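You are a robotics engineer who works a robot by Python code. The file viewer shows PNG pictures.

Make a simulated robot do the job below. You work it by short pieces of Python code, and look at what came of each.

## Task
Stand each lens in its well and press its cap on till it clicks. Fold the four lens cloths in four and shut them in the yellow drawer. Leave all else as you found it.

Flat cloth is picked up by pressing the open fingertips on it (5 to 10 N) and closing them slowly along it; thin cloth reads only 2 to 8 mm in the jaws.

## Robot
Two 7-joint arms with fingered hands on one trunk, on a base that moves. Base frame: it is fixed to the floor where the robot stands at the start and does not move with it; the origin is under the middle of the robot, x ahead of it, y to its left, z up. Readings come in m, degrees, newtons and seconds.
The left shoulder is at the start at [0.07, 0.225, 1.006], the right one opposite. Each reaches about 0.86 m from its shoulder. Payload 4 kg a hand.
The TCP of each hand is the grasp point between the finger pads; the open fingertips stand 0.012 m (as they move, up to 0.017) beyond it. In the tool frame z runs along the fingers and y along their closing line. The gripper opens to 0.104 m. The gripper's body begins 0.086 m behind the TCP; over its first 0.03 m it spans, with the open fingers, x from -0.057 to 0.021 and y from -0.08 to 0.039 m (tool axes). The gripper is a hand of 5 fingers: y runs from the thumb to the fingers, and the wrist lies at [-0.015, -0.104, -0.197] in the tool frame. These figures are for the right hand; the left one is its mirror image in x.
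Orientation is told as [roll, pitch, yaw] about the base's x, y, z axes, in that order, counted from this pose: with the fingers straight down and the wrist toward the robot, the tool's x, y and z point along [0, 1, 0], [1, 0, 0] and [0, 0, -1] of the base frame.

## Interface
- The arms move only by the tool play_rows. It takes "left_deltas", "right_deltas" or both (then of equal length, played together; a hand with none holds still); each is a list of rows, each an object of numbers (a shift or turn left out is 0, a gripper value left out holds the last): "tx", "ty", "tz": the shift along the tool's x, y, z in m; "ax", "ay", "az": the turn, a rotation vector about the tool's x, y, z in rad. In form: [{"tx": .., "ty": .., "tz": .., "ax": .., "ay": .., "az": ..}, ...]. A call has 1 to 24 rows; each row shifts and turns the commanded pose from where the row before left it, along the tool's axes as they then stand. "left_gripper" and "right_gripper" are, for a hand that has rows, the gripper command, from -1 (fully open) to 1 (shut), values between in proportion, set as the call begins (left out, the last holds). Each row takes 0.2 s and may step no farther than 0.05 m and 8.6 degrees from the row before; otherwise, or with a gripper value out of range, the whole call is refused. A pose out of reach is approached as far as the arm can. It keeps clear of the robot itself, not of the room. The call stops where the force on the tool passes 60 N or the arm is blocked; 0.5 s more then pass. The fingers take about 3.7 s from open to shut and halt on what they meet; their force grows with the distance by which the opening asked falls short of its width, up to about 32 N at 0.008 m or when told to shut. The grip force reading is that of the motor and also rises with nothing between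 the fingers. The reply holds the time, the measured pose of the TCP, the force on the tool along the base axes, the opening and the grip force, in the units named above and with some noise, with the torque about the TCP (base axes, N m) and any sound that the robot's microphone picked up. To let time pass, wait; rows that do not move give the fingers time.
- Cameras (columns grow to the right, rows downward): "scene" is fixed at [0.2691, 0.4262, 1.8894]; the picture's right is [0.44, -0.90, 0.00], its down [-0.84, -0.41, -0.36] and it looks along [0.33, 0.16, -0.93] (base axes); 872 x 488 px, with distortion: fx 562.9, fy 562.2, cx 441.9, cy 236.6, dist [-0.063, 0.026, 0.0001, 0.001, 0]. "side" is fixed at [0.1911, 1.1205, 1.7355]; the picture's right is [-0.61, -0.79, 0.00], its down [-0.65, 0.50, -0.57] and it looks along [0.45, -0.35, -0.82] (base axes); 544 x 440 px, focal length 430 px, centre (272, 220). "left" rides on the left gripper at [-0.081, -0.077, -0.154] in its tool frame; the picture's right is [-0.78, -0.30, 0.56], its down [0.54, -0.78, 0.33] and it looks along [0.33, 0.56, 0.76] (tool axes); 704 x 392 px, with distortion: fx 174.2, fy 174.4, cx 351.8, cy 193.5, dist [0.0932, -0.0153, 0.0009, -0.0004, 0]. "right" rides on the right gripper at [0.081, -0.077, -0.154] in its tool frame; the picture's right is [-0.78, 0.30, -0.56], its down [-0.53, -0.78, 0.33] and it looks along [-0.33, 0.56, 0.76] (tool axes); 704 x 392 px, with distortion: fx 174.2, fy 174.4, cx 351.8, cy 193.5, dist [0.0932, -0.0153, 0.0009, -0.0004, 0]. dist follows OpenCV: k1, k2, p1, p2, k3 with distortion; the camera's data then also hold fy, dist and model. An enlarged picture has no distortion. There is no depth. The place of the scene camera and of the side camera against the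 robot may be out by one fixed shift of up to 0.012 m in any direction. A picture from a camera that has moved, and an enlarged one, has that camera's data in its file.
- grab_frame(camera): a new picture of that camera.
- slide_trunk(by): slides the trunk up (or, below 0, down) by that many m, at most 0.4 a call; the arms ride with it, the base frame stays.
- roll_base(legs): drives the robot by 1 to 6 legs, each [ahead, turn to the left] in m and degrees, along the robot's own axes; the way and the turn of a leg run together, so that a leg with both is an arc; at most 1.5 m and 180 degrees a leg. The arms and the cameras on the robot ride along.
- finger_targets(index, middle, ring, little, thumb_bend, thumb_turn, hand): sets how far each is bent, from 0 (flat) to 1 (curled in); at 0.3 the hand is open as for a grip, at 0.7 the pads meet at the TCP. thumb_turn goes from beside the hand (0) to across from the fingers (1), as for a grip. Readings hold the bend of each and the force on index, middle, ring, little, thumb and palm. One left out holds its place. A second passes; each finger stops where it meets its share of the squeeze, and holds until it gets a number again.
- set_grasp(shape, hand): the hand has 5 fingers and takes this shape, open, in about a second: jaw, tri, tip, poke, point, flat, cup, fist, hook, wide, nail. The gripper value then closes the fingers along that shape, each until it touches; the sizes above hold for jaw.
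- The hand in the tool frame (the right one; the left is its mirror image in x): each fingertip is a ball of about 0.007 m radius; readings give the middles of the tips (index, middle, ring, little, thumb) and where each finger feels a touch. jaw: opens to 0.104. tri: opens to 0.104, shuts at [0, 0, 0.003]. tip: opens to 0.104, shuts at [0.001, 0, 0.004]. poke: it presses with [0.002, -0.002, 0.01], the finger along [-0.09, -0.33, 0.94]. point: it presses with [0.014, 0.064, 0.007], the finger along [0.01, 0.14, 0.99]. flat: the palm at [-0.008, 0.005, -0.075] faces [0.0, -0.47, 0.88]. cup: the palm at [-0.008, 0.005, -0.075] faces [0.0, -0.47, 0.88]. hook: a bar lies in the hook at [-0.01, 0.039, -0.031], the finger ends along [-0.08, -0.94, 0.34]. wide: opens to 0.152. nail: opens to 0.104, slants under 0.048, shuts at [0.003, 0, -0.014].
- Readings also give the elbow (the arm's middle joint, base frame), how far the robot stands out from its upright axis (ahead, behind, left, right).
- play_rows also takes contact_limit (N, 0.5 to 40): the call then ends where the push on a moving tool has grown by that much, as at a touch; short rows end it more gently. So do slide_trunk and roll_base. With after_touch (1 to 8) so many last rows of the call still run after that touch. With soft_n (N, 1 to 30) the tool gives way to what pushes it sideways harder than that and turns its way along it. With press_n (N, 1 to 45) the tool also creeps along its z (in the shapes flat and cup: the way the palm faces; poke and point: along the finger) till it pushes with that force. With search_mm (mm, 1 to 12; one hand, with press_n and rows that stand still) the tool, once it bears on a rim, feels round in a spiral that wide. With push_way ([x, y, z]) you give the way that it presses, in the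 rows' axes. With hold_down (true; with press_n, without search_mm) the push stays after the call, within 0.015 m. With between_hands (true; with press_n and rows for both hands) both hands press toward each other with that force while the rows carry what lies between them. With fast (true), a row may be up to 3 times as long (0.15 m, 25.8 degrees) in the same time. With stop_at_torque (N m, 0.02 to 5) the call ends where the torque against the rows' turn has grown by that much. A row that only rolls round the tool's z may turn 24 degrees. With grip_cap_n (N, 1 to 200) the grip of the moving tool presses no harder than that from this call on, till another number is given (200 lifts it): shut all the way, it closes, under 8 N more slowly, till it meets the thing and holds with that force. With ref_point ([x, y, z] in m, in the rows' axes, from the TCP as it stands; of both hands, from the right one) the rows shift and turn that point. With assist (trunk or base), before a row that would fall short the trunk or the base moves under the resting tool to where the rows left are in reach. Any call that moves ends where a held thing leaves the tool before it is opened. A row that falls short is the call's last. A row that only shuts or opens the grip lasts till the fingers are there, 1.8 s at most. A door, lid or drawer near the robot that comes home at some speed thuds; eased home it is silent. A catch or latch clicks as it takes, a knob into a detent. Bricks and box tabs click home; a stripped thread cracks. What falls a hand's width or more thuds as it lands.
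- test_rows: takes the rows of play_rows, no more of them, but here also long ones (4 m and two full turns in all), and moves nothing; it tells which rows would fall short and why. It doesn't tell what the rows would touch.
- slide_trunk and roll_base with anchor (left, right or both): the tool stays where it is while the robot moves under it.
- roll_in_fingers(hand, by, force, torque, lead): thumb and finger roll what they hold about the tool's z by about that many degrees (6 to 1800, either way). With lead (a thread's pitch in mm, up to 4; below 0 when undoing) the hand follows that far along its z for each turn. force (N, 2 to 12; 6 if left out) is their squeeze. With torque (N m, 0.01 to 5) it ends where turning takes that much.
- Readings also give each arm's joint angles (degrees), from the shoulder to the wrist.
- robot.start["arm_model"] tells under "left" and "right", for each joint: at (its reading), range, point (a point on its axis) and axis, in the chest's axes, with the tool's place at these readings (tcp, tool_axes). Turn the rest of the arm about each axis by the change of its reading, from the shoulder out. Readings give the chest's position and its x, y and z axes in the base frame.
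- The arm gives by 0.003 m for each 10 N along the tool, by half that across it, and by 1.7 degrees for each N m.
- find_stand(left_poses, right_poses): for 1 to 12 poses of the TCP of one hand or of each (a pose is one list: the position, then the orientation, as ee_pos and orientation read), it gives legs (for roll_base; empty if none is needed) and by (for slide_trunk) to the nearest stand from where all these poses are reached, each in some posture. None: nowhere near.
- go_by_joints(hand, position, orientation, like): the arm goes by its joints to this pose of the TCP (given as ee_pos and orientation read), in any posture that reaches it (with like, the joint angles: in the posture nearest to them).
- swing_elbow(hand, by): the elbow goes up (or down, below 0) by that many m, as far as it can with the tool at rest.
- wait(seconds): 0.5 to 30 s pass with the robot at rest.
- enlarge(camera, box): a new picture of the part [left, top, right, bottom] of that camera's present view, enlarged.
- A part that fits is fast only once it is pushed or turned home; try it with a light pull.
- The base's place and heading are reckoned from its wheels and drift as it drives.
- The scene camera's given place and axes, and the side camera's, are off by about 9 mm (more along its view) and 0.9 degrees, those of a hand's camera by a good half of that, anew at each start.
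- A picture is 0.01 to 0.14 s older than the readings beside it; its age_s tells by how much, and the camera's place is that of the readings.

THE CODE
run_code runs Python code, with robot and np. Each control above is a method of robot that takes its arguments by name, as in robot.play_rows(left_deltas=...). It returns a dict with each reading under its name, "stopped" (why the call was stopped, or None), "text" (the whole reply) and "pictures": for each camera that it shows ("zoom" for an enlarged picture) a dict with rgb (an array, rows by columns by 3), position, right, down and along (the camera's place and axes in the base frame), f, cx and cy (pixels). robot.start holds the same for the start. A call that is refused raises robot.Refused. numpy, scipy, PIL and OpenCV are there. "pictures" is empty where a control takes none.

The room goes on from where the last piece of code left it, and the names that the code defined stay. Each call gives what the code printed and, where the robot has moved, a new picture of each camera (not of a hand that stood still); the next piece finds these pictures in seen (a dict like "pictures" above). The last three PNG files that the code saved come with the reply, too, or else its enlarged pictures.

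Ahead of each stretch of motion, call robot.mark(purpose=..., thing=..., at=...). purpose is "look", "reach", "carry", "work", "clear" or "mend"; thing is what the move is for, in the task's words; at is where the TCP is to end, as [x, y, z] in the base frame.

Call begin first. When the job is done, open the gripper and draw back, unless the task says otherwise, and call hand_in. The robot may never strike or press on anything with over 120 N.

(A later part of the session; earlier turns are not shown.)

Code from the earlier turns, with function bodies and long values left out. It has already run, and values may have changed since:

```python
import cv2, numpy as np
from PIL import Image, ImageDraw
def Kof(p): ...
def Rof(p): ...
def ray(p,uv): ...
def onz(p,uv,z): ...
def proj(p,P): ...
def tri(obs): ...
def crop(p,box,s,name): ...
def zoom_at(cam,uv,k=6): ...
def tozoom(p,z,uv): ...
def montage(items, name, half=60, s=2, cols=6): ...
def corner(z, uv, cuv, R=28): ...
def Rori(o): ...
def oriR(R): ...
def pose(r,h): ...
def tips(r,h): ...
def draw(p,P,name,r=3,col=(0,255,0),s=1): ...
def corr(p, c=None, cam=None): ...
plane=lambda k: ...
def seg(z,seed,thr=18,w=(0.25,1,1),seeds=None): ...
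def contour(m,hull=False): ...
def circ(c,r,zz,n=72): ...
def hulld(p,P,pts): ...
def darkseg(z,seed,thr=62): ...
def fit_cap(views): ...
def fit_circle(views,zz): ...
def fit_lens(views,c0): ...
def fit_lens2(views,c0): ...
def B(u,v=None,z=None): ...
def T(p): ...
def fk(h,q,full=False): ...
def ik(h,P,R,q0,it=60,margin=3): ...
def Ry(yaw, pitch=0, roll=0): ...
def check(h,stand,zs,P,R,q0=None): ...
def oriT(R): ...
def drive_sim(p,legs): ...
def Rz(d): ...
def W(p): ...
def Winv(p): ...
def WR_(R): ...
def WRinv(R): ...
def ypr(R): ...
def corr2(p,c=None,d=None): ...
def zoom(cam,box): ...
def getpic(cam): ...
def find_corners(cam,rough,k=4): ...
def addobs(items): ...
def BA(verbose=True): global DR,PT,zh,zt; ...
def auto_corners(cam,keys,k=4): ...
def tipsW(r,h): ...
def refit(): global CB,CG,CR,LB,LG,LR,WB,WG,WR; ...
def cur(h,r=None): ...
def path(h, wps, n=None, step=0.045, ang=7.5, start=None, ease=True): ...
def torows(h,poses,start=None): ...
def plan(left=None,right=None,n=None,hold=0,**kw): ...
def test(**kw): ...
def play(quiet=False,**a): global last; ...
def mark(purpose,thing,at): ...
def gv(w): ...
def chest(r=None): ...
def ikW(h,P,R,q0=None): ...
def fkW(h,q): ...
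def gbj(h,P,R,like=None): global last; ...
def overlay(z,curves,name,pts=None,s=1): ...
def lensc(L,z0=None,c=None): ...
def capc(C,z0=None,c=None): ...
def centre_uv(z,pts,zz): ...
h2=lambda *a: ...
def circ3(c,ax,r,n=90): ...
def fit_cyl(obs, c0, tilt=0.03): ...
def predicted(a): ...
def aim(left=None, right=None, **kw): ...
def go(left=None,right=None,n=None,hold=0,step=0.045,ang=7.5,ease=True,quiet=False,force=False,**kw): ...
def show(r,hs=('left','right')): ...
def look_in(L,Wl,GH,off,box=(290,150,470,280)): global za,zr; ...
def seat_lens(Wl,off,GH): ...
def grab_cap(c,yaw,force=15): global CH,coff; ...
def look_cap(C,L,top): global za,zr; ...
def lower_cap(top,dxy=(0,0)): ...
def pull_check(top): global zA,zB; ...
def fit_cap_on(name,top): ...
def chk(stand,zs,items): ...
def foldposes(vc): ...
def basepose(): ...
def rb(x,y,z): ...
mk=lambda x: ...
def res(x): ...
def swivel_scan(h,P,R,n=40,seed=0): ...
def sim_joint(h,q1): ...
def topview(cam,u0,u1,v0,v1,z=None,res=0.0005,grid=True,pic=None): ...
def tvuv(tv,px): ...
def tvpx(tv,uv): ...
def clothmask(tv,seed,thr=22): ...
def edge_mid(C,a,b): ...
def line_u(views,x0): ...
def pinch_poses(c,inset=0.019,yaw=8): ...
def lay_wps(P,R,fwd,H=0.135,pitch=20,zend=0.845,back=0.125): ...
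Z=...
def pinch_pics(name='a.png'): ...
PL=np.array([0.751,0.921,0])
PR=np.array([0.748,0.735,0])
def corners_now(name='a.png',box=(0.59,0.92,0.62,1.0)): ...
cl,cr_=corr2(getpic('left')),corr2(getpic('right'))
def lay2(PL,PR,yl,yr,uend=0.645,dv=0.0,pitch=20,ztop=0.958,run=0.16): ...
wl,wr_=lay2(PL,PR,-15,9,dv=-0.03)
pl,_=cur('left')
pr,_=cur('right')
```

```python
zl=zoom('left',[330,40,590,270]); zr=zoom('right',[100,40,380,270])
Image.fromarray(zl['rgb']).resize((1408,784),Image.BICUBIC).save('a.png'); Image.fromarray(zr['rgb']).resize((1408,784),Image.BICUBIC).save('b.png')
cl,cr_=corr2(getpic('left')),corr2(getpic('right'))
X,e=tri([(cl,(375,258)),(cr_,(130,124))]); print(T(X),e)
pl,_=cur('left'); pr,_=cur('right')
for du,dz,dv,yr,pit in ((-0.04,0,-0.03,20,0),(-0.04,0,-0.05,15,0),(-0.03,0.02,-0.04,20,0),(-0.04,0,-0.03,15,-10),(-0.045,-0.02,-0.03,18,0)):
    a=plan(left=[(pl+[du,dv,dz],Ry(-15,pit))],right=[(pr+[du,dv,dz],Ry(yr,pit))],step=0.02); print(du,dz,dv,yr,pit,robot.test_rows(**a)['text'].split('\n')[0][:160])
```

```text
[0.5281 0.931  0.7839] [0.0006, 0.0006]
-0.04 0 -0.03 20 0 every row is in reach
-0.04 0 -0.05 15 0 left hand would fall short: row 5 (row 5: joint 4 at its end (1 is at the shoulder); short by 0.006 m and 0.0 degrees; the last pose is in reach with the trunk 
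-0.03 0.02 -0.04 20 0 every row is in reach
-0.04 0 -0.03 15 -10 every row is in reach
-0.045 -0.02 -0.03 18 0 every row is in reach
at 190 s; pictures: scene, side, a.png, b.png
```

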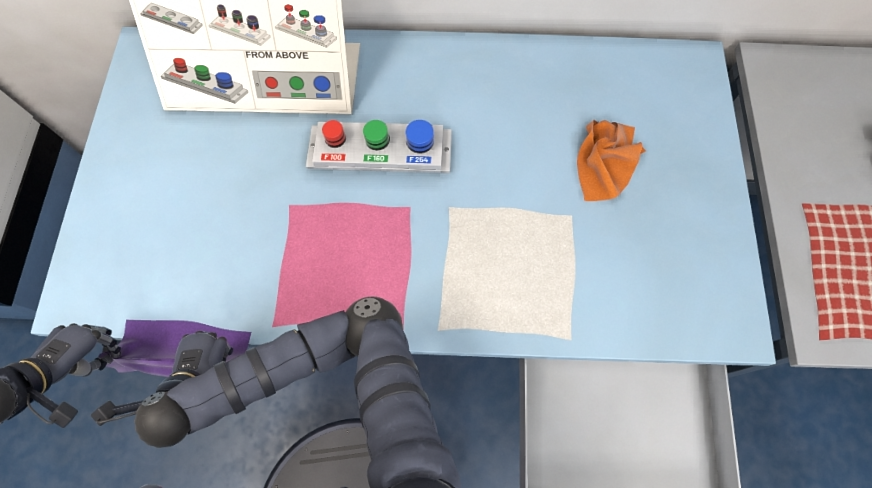

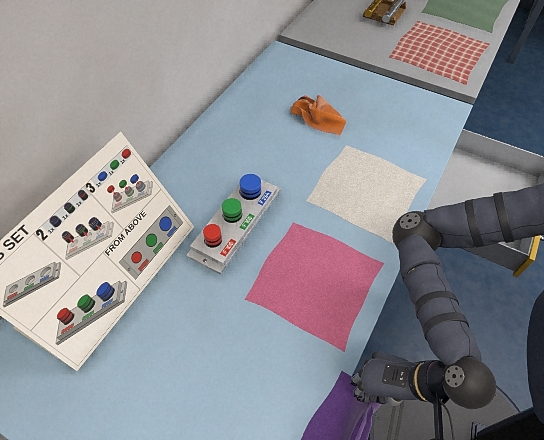

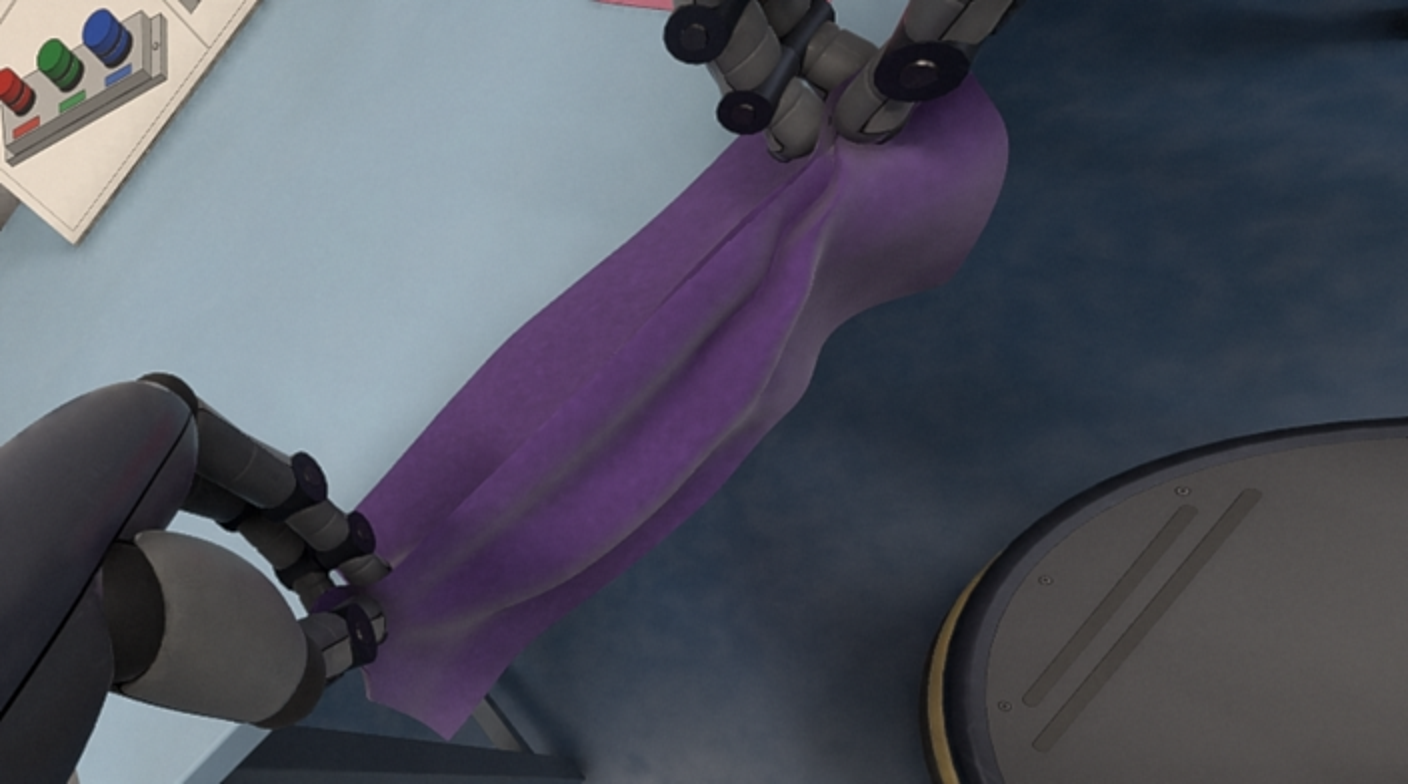

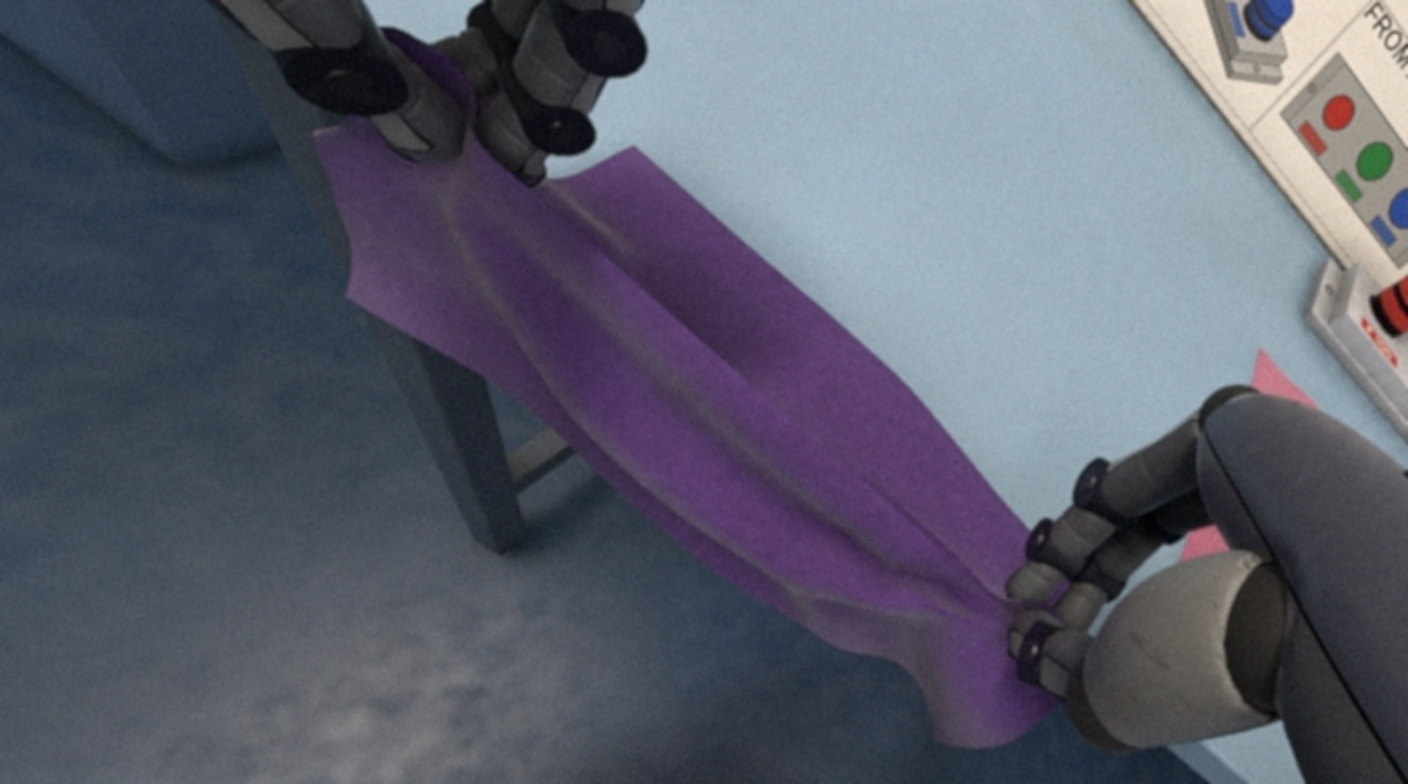

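```python
go(left=[(pl+[-0.045,-0.018,0.005],Ry(-15,-10))],right=[(pr+[-0.045,-0.025,0.005],Ry(15,-10))],step=0.015)
last=robot.wait(seconds=0.5)
zl=zoom('left',[330,40,590,290]); zr=zoom('right',[100,40,380,290])
```

```text
t 191.3 stopped None
  left pos [0.4963 0.8748 0.8905] ypr [-15.  -10.3  -0. ] F [2.0, -6.1, -1.6] w 0.0053 g 11.8 [0.1, 0.0, 0.0, 0.0, 0.0, 0.0] elb [0.23 1.08 1.27] q [-14. 105. -17. 140.  54. -37.  43.]
  right pos [0.4959 0.6788 0.8906] ypr [ 15.3 -10.1   0.3] F [-0.5, 4.4, 0.6] w 0.0062 g 12.9 [0.1, 0.1, 0.0, 0.0, 0.0, 0.1] elb [0.61 0.4  1.05] q [  64.   -3.  -92.  118.   40. -111.  106.]
at 193 s; pictures: scene, right, left, side, 479_zoom.png, 480_zoom.png
```

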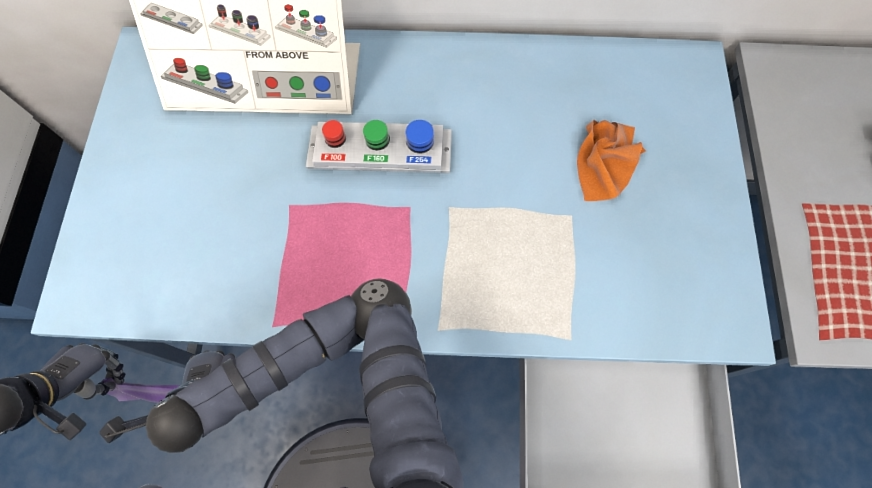

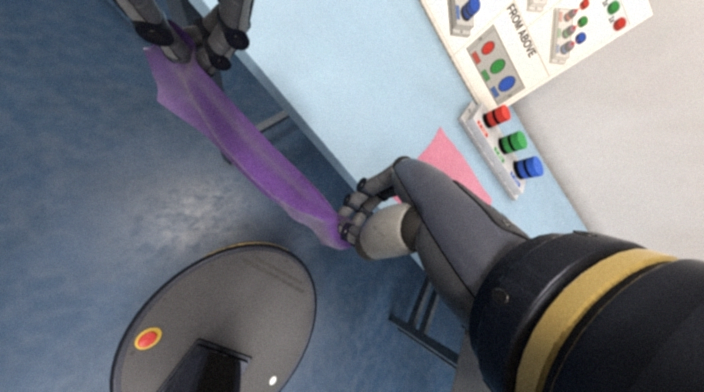

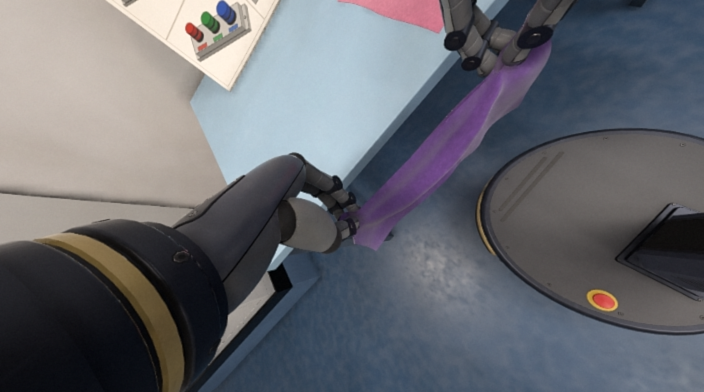

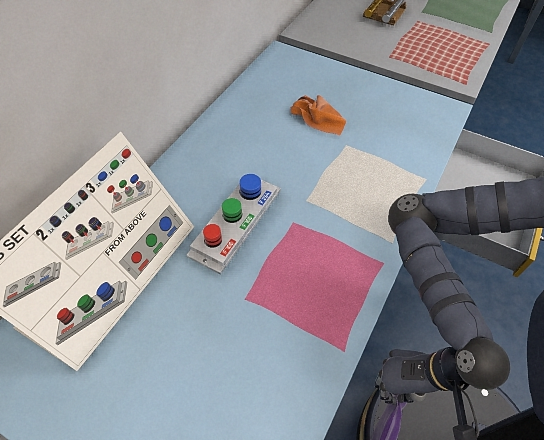

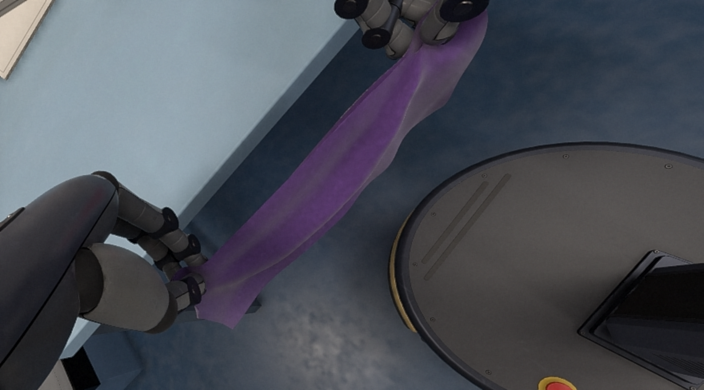

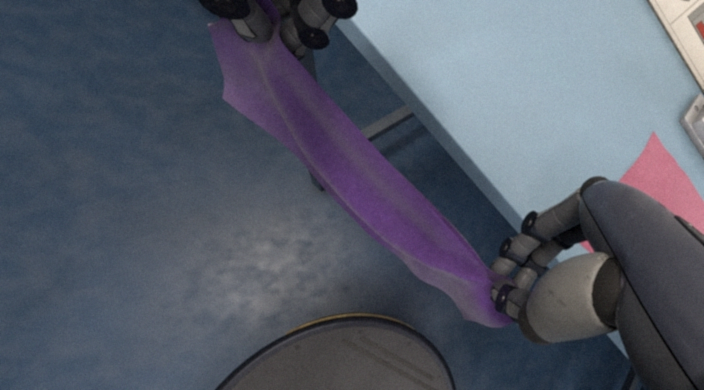

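```python
pl,_=cur('left'); pr,_=cur('right')
def comb(vl,vr,yl,yr,uend=0.74,pitch=-15,z0=0.862):
    return [[((0.56,v,z0),Ry(y,pitch*0.7)),((0.66,v,0.856),Ry(y,pitch)),((uend,v,0.843),Ry(y,pitch))] for v,y in((vl,yl),(vr,yr))]
wl,wr_=comb(pl[1]+0.012,pr[1]+0.013,-15,13)
mark('work','purple lens cloth',wr_[-1][0])
go(left=wl,right=wr_,step=0.02)
corners_now('a.png',(0.57,0.82,0.62,1.0)); pinch_pics('b.png')
```

```text
t 196.4 stopped None
  left pos [0.7395 0.8861 0.8431] ypr [-14.9 -14.9  -0. ] F [-1.9, -2.0, -2.6] w 0.005 g 12.2 [0.0, 0.0, 0.0, 0.0, 0.0, 0.1] elb [0.4  0.98 1.  ] q [ 40.  39. -36.  87.  52. -81.   1.]
  right pos [0.7396 0.6922 0.8435] ypr [ 13.2 -14.8   0.1] F [-1.8, 2.7, 0.8] w 0.0047 g 12.5 [0.1, 0.0, 0.0, 0.0, 0.1, 0.0] elb [0.63 0.36 1.08] q [ 69.   4. -86.  76.  48. -80.  71.]
at 196 s; pictures: scene, right, left, side, a.png, b.png
```

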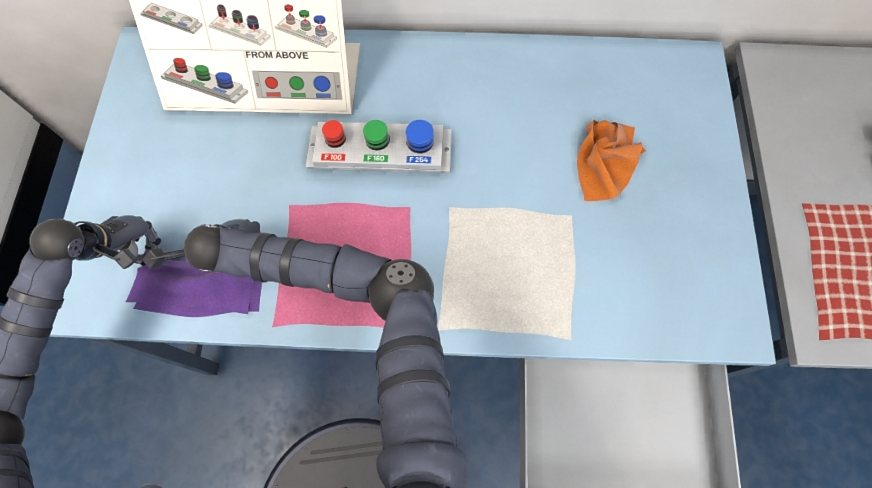

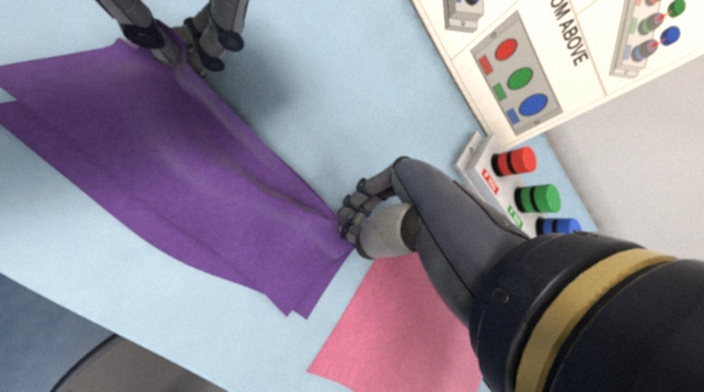

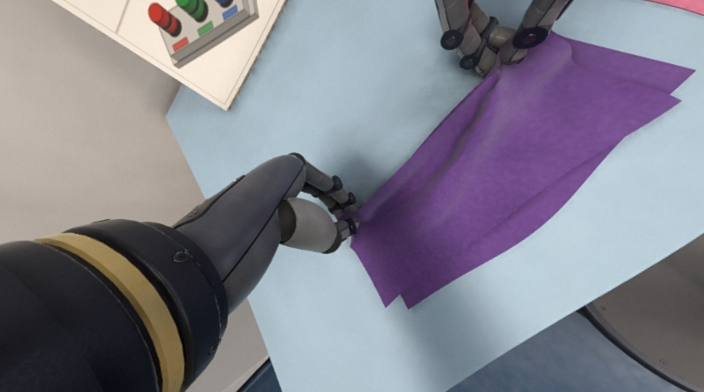

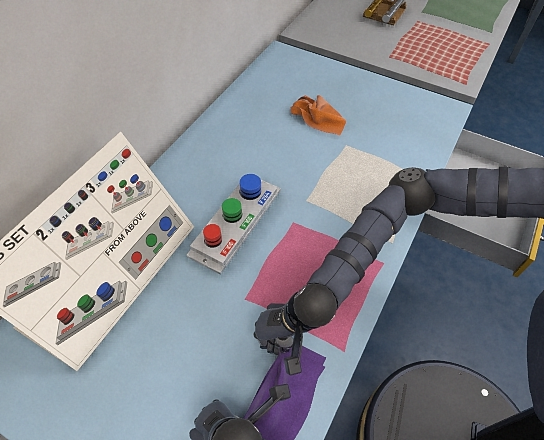

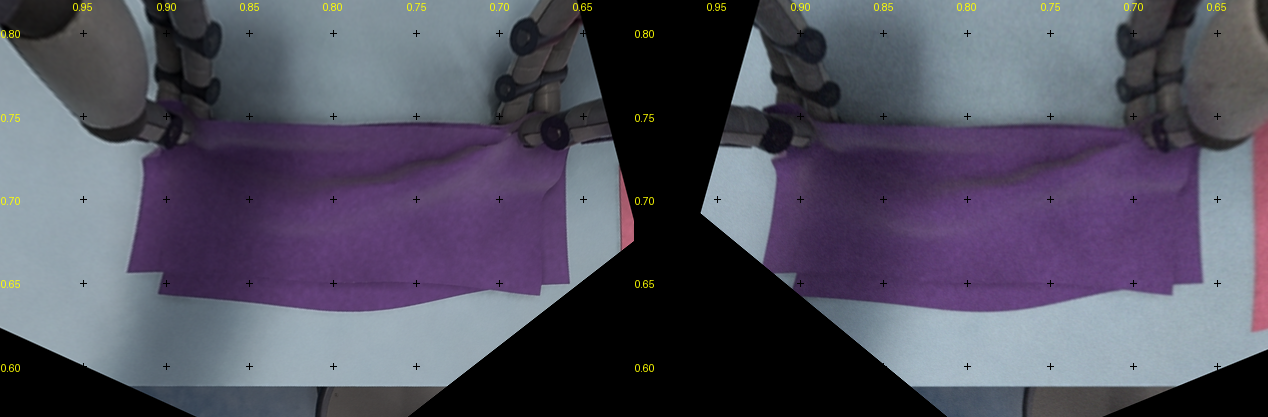

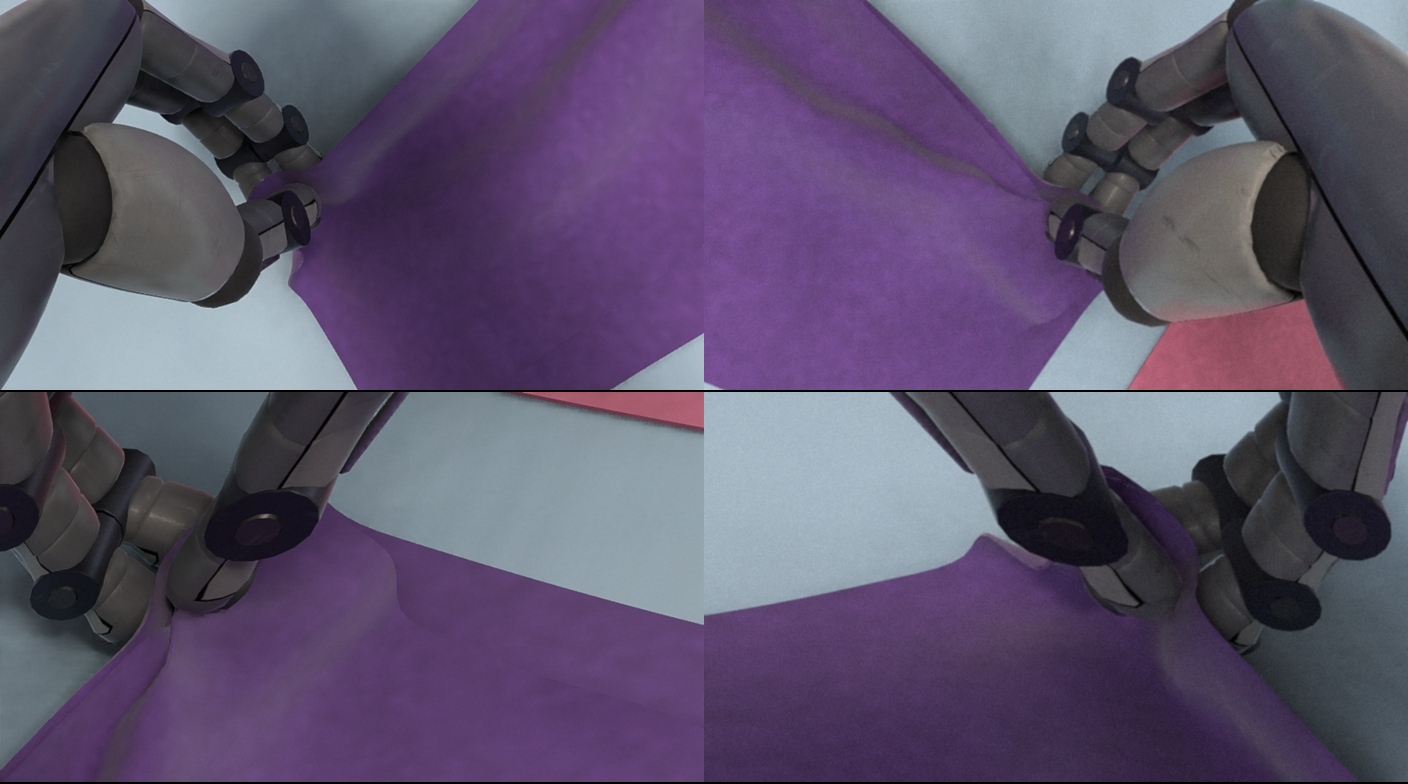

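```python
def release_fwd(hs=('left','right'),du=0.028):
    P={h:cur(h) for h in hs}
    play(**{h+'_deltas':Z for h in hs},**{h+'_gripper':gv(0.022) for h in hs},quiet=True)
    go(**{h:[(P[h][0]+[du,0,0.001],None),(P[h][0]+[du+0.012,0,0.02],None)] for h in hs},step=0.012,quiet=True)
mark('clear','purple lens cloth',(0.77,0.69,0.88))
release_fwd()
go(left=[((0.76,0.95,0.90),Ry(-15,-8)),((0.72,1.0,0.92),Ry(-25,0))],right=[((0.76,0.69,0.885),Ry(25,-8)),((0.72,0.72,0.90),Ry(70,0))],right_gripper=gv(0.05),left_gripper=gv(0.05))
corners_now('a.png',(0.57,0.82,0.62,1.0)); tv=topview('scene',0.57,0.82,0.62,1.0); tv['im'].save('b.png'); zl=zoom('left',[360,60,620,290]); Image.fromarray(zl['rgb']).save('c.png')
```

```text
t 201.9 stopped None
  left pos [0.7199 1.0002 0.9193] ypr [-25.1  -0.    0. ] F [1.1, -0.9, -0.3] w 0.0493 g 0.0 [0.0, 0.0, 0.0, 0.1, 0.0, 0.0] elb [0.33 1.03 1.04] q [ 34.  54. -19.  86.  74. -73. -26.]
  right pos [0.7214 0.7199 0.8998] ypr [69.8  0.2  0.3] F [0.7, -0.3, 0.3] w 0.0496 g 0.1 [0.0, 0.1, 0.0, 0.0, 0.1, 0.1] elb [0.65 0.31 1.1 ] q [ 74.  13. -86.  87.  64. -54.  17.]
at 202 s; pictures: scene, right, left, side, a.png, b.png, c.png
```

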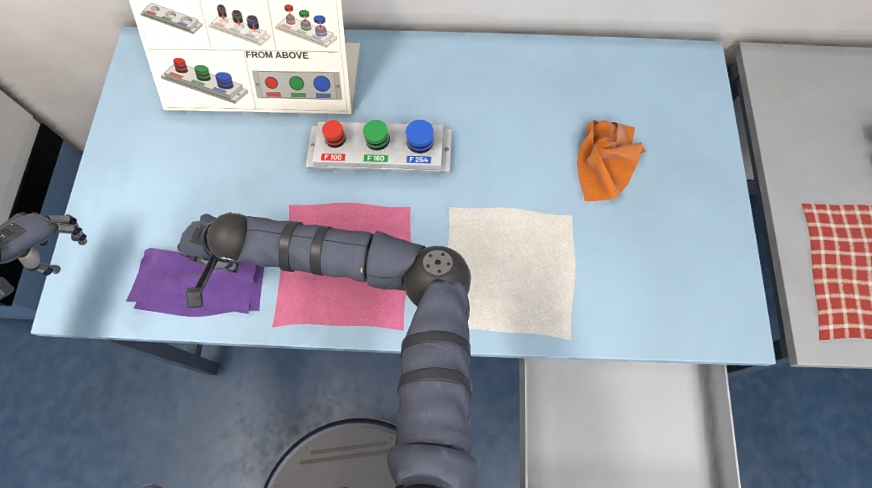

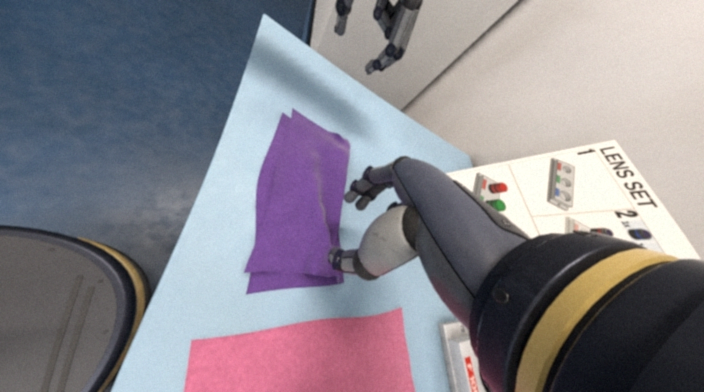

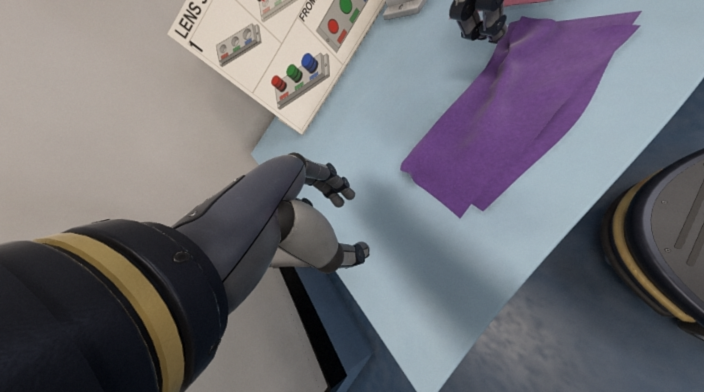

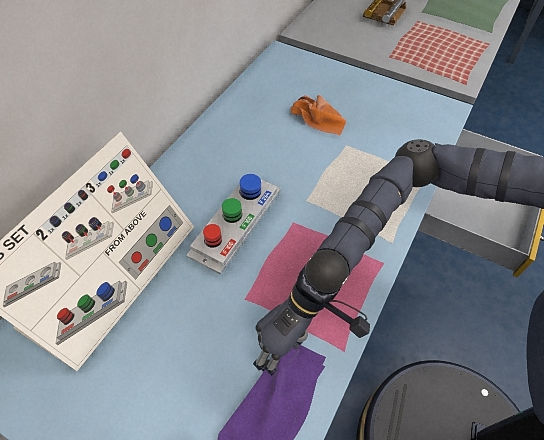

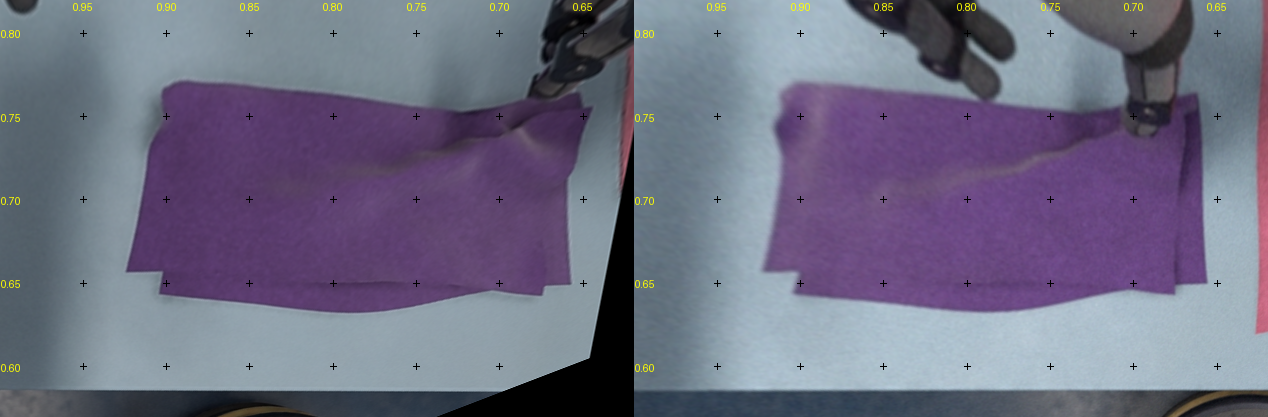

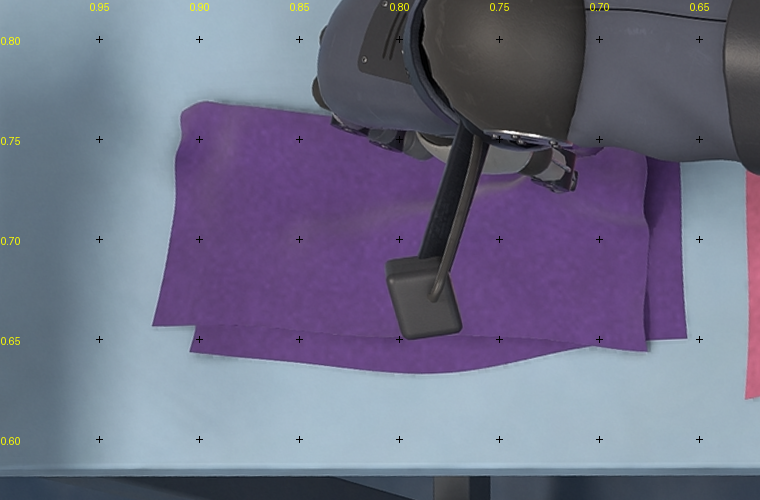

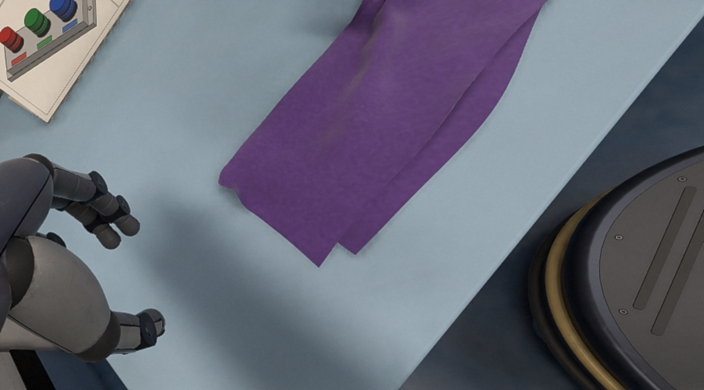

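```python
P2=np.array([0.705,0.787,0]); R2=Ry(89,0.3)
mark('reach','purple lens cloth',P2+[0,0,0.835])
go(right=[(P2+[0.002,-0.006,0.868],R2),(P2+[0,0,0.839],R2)],step=0.025)
mark('work','purple lens cloth',P2+[0,0,0.96])
play(right_deltas=Z*4,press_n=8)
corners_now('a.png',(0.59,0.82,0.62,0.97))
play(right_deltas=Z*4,press_n=8,right_gripper=gv(0.028),grip_cap_n=6); print(last['right_fingertips'])
corners_now('b.png',(0.59,0.82,0.62,0.97))
def one_pics(name='c.png'):
    M=Image.new('RGB',(1408,392)); M.paste(Image.fromarray(zoom('right',[240,140,440,300])['rgb']),(0,0))
    uv=proj(corr2(getpic('left')),B(cur('right')[0]))
    if 0<uv[0]<704 and 0<uv[1]<392: M.paste(Image.fromarray(zoom_at('left',uv,3.5)['rgb']),(704,0))
    M.save(name)
one_pics()
```

```text
t 203.5 stopped None
  right pos [0.7047 0.7868 0.8393] ypr [89.2 -0.1 -0.1] F [0.5, 0.5, 1.2] w 0.0496 g 0.2 [0.1, 0.0, 0.1, 0.1, 0.0, 0.0] elb [0.63 0.39 1.07] q [ 69.  -1. -86.  65.  79. -49. -18.]
t 204.6 stopped None
  right pos [0.7051 0.7868 0.8331] ypr [89.2 -0.  -0.1] F [1.1, -0.1, 3.1] w 0.0496 g 0.2 [0.1, 0.1, 0.1, 0.1, 0.0, 0.1] elb [0.62 0.39 1.07] q [ 68.  -1. -87.  64.  79. -48. -18.]
t 206.1 stopped None
  right pos [0.7047 0.7874 0.832 ] ypr [89.2  0.2 -0.2] F [1.1, -0.9, 7.6] w 0.0295 g 6.8 [0.0, 0.0, 0.0, 0.1, 0.0, 0.0] elb [0.62 0.39 1.07] q [ 68.  -1. -86.  64.  79. -48. -19.]
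[[0.0087, 0.0204, 0.0027], [-0.0092, 0.0201, 0.0018], [-0.0252, -0.0079, -0.0647], [-0.0359, -0.0068, -0.0691], [0.0016, -0.0153, 0.0009]]
at 206 s; pictures: scene, right, side, a.png, b.png, c.png
```

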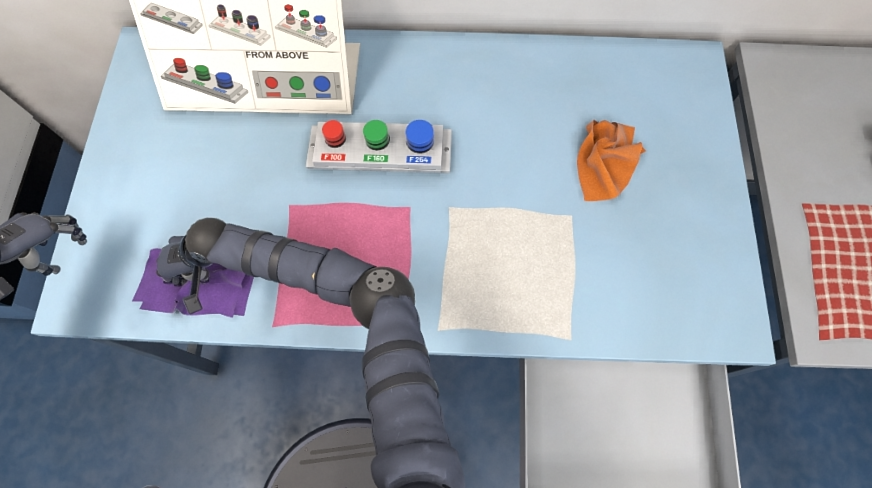

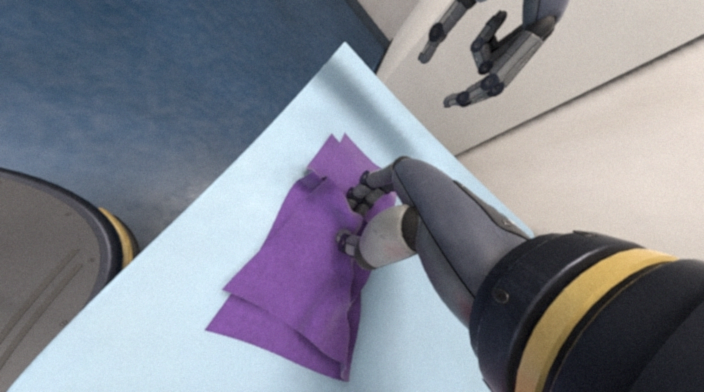

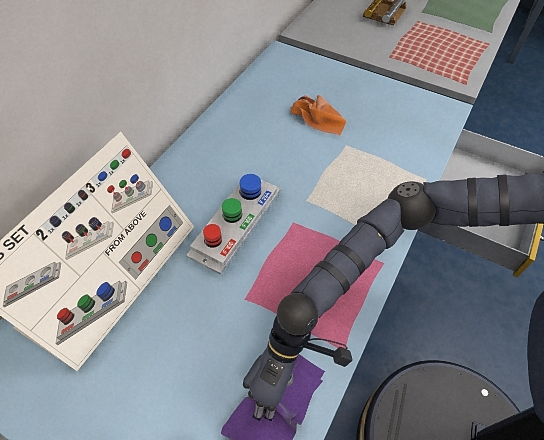

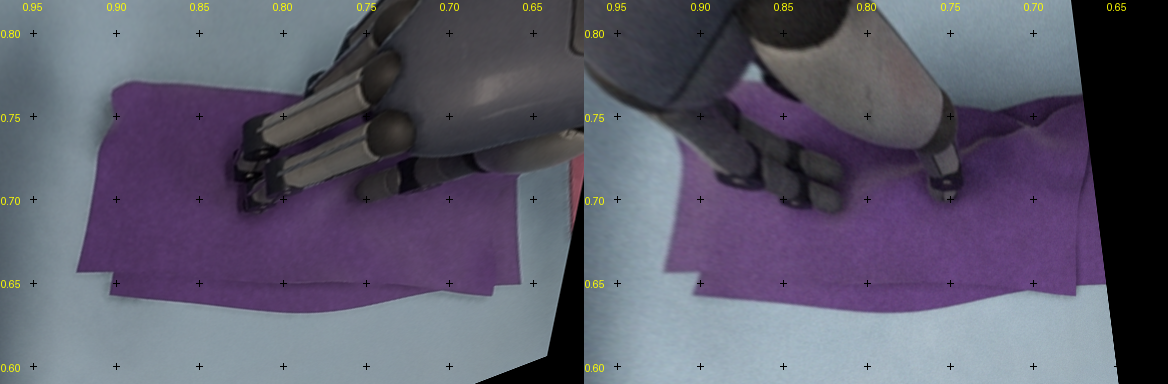

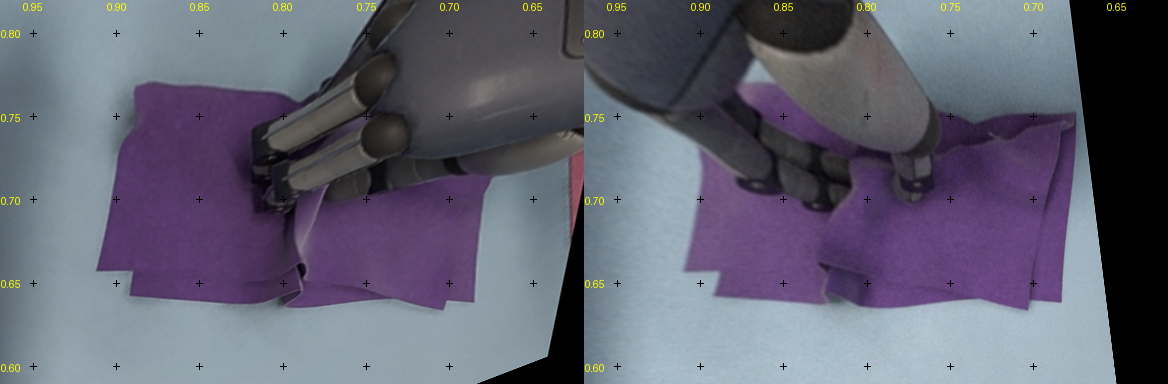

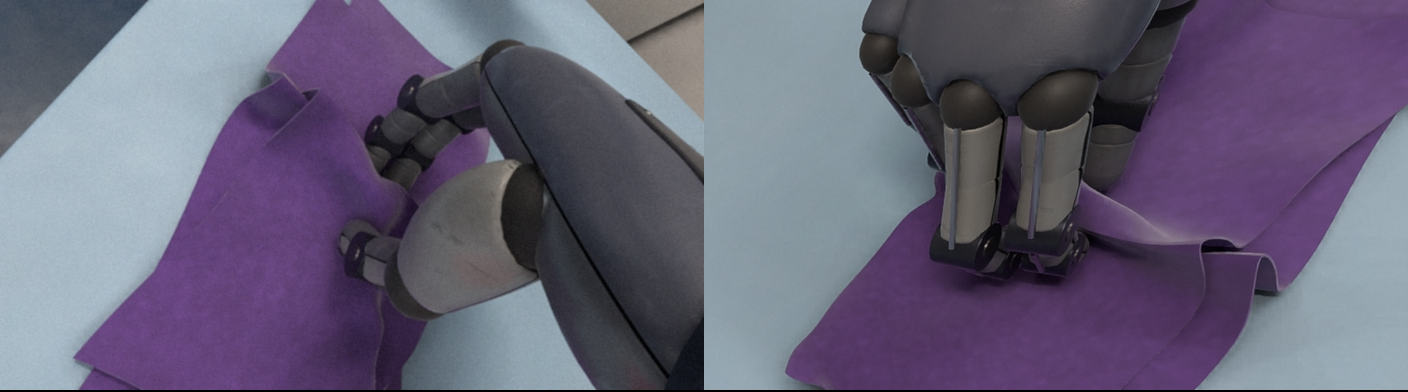

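```python
play(right_deltas=Z*4,press_n=8,right_gripper=1,grip_cap_n=16); print(last['right_fingertips'])
one_pics('a.png')
go(right=[(P2+[0,0,0.87],R2)],step=0.012)
one_pics('b.png')
if last['right_grip_width']>0.002:
    go(right=[(P2+[0,0,0.965],R2)],step=0.022)
    M=Image.new('RGB',(1408,392)); M.paste(Image.fromarray(zoom('right',[220,140,440,300])['rgb']),(0,0))
    M.paste(Image.fromarray(zoom_at('left',proj(corr2(getpic('left')),B(P2+[0,0,0.91])),2.5)['rgb']),(704,0)); M.save('c.png')
```

```text
t 207.9 stopped None
  right pos [0.7044 0.788  0.8325] ypr [89.2  0.4 -0.1] F [0.3, 2.2, 9.7] w 0.0102 g 16.4 [0.0, 0.1, 0.1, 0.0, 0.0, 0.0] elb [0.62 0.39 1.07] q [ 68.  -1. -86.  64.  79. -48. -19.]
[[0.0064, 0.011, 0.0036], [-0.0092, 0.0102, 0.0017], [-0.0254, -0.0047, -0.0656], [-0.0365, -0.0049, -0.0701], [0.0013, -0.0053, 0.0011]]
t 209.7 stopped None
  right pos [0.7055 0.7863 0.8688] ypr [89.2 -0.  -0.2] F [0.9, 1.0, 0.3] w 0.0056 g 15.8 [0.0, 0.0, 0.0, 0.0, 0.0, 0.0] elb [0.63 0.38 1.09] q [ 71.  -0. -85.  68.  79. -51. -16.]
t 211.3 stopped None
  right pos [0.7049 0.7875 0.9647] ypr [88.7 -0.   0.4] F [1.3, 0.2, -0.1] w 0.0056 g 16.5 [0.1, 0.0, 0.0, 0.0, 0.2, 0.1] elb [0.64 0.38 1.14] q [ 79.   1. -80.  72.  84. -59. -10.]
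at 213 s; pictures: scene, right, side, a.png, b.png, c.png
```

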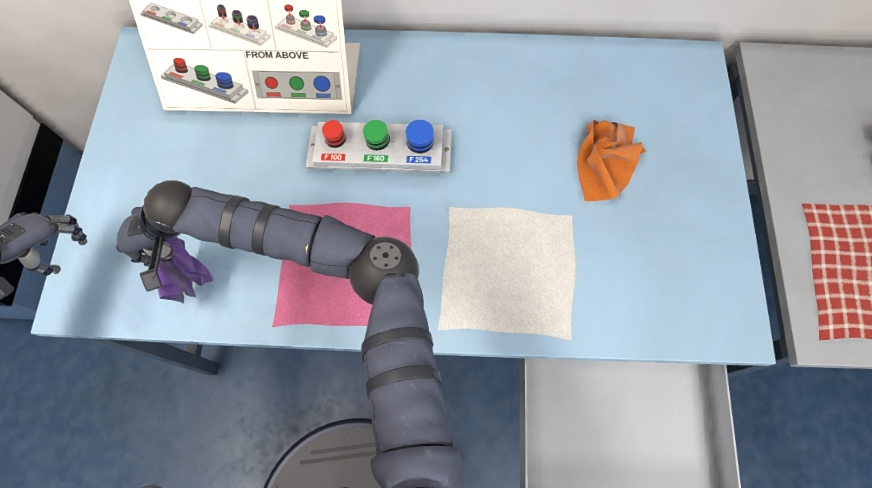

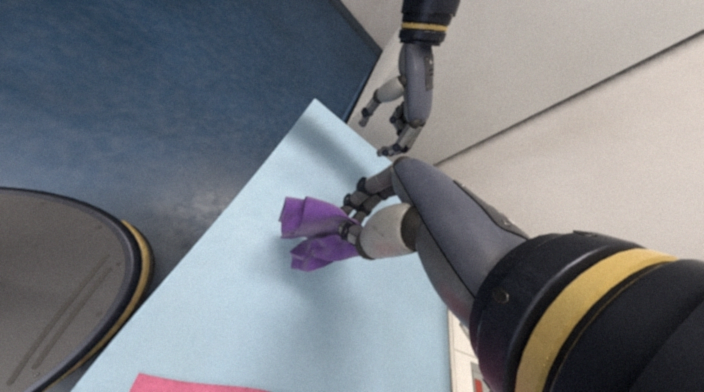

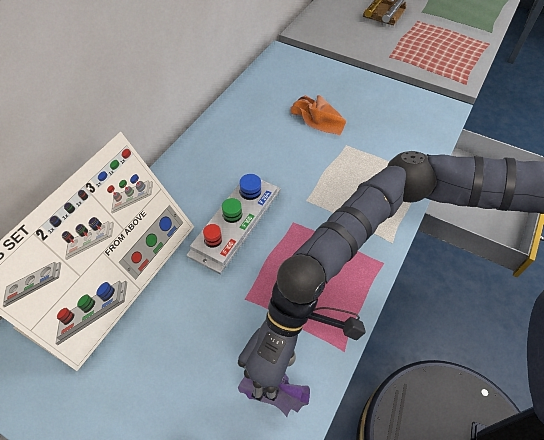

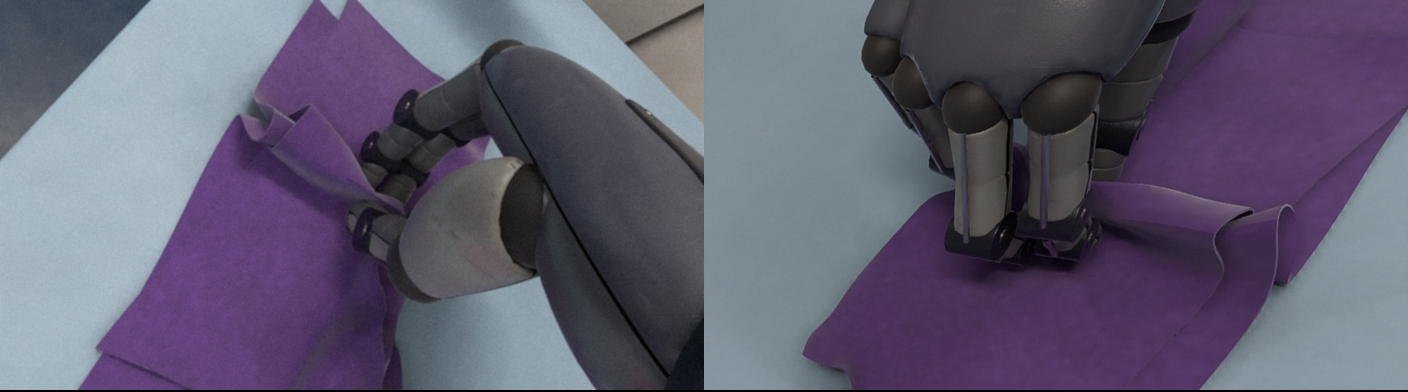

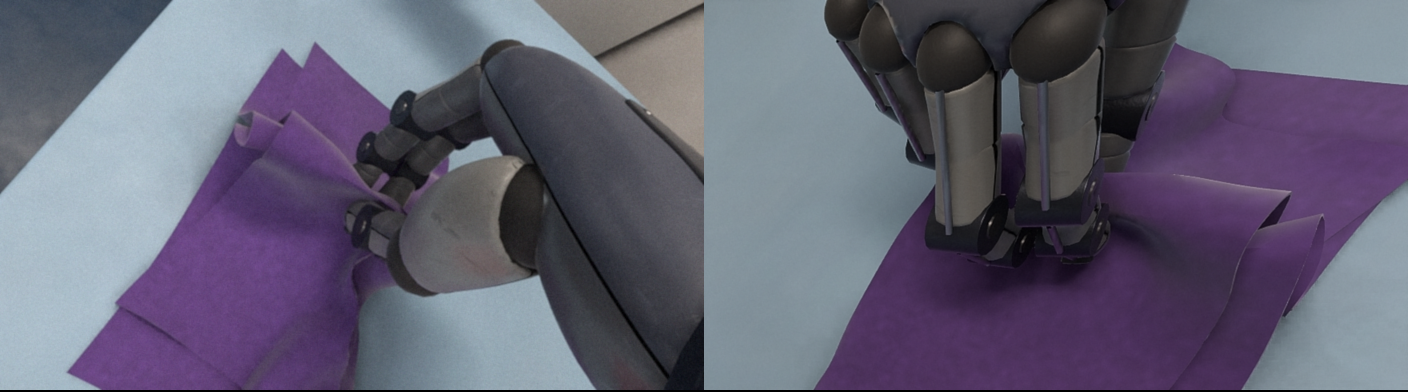

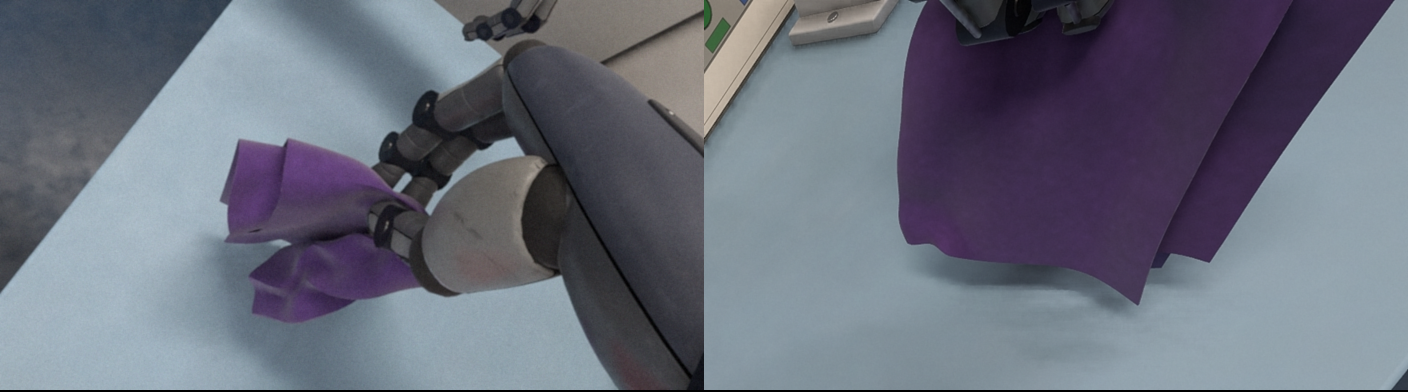

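```python
za=zoom('scene',[100,215,245,310]); zb=zoom('side',[230,355,330,435])
def drawer_wps(u,vend,p0,yaw=-90):
    return [((0.66,0.55,0.97),Ry(30)),((0.56,0.33,0.96),Ry(-40)),((u+0.01,0.215,0.87),Ry(yaw))],[((u,0.19,0.815),Ry(yaw)),((u,0.12,0.805),Ry(yaw)),((u,0.05,0.765),Ry(yaw)),((u,vend+0.02,0.73),Ry(yaw,-8)),((u,vend,0.722),Ry(yaw,-12))]
for u in (0.515,0.39):
    w1,w2=drawer_wps(u,-0.155,None)
    a=plan(right=w1,step=0.045); print(len(a['right_deltas']),robot.test_rows(**a)['text'].split('\n')[0][:200])
    rows=torows('right',[(np.array(p,float),R) for p,R in w1+w2]); print(robot.test_rows(right_deltas=rows)['text'].split('\n')[0][:250])
```

```text
Traceback (most recent call last):
  File "code81", line 7, in <module>
    a=plan(right=w1,step=0.045); print(len(a['right_deltas']),robot.test_rows(**a)['text'].split('\n')[0][:200])
                                                              ~~~~~~~~~~~~~~~^^^^^
Refused: the rows must be a list of 1 to 24 entries
at 218 s; pictures: 543_zoom.png, 544_zoom.png
```

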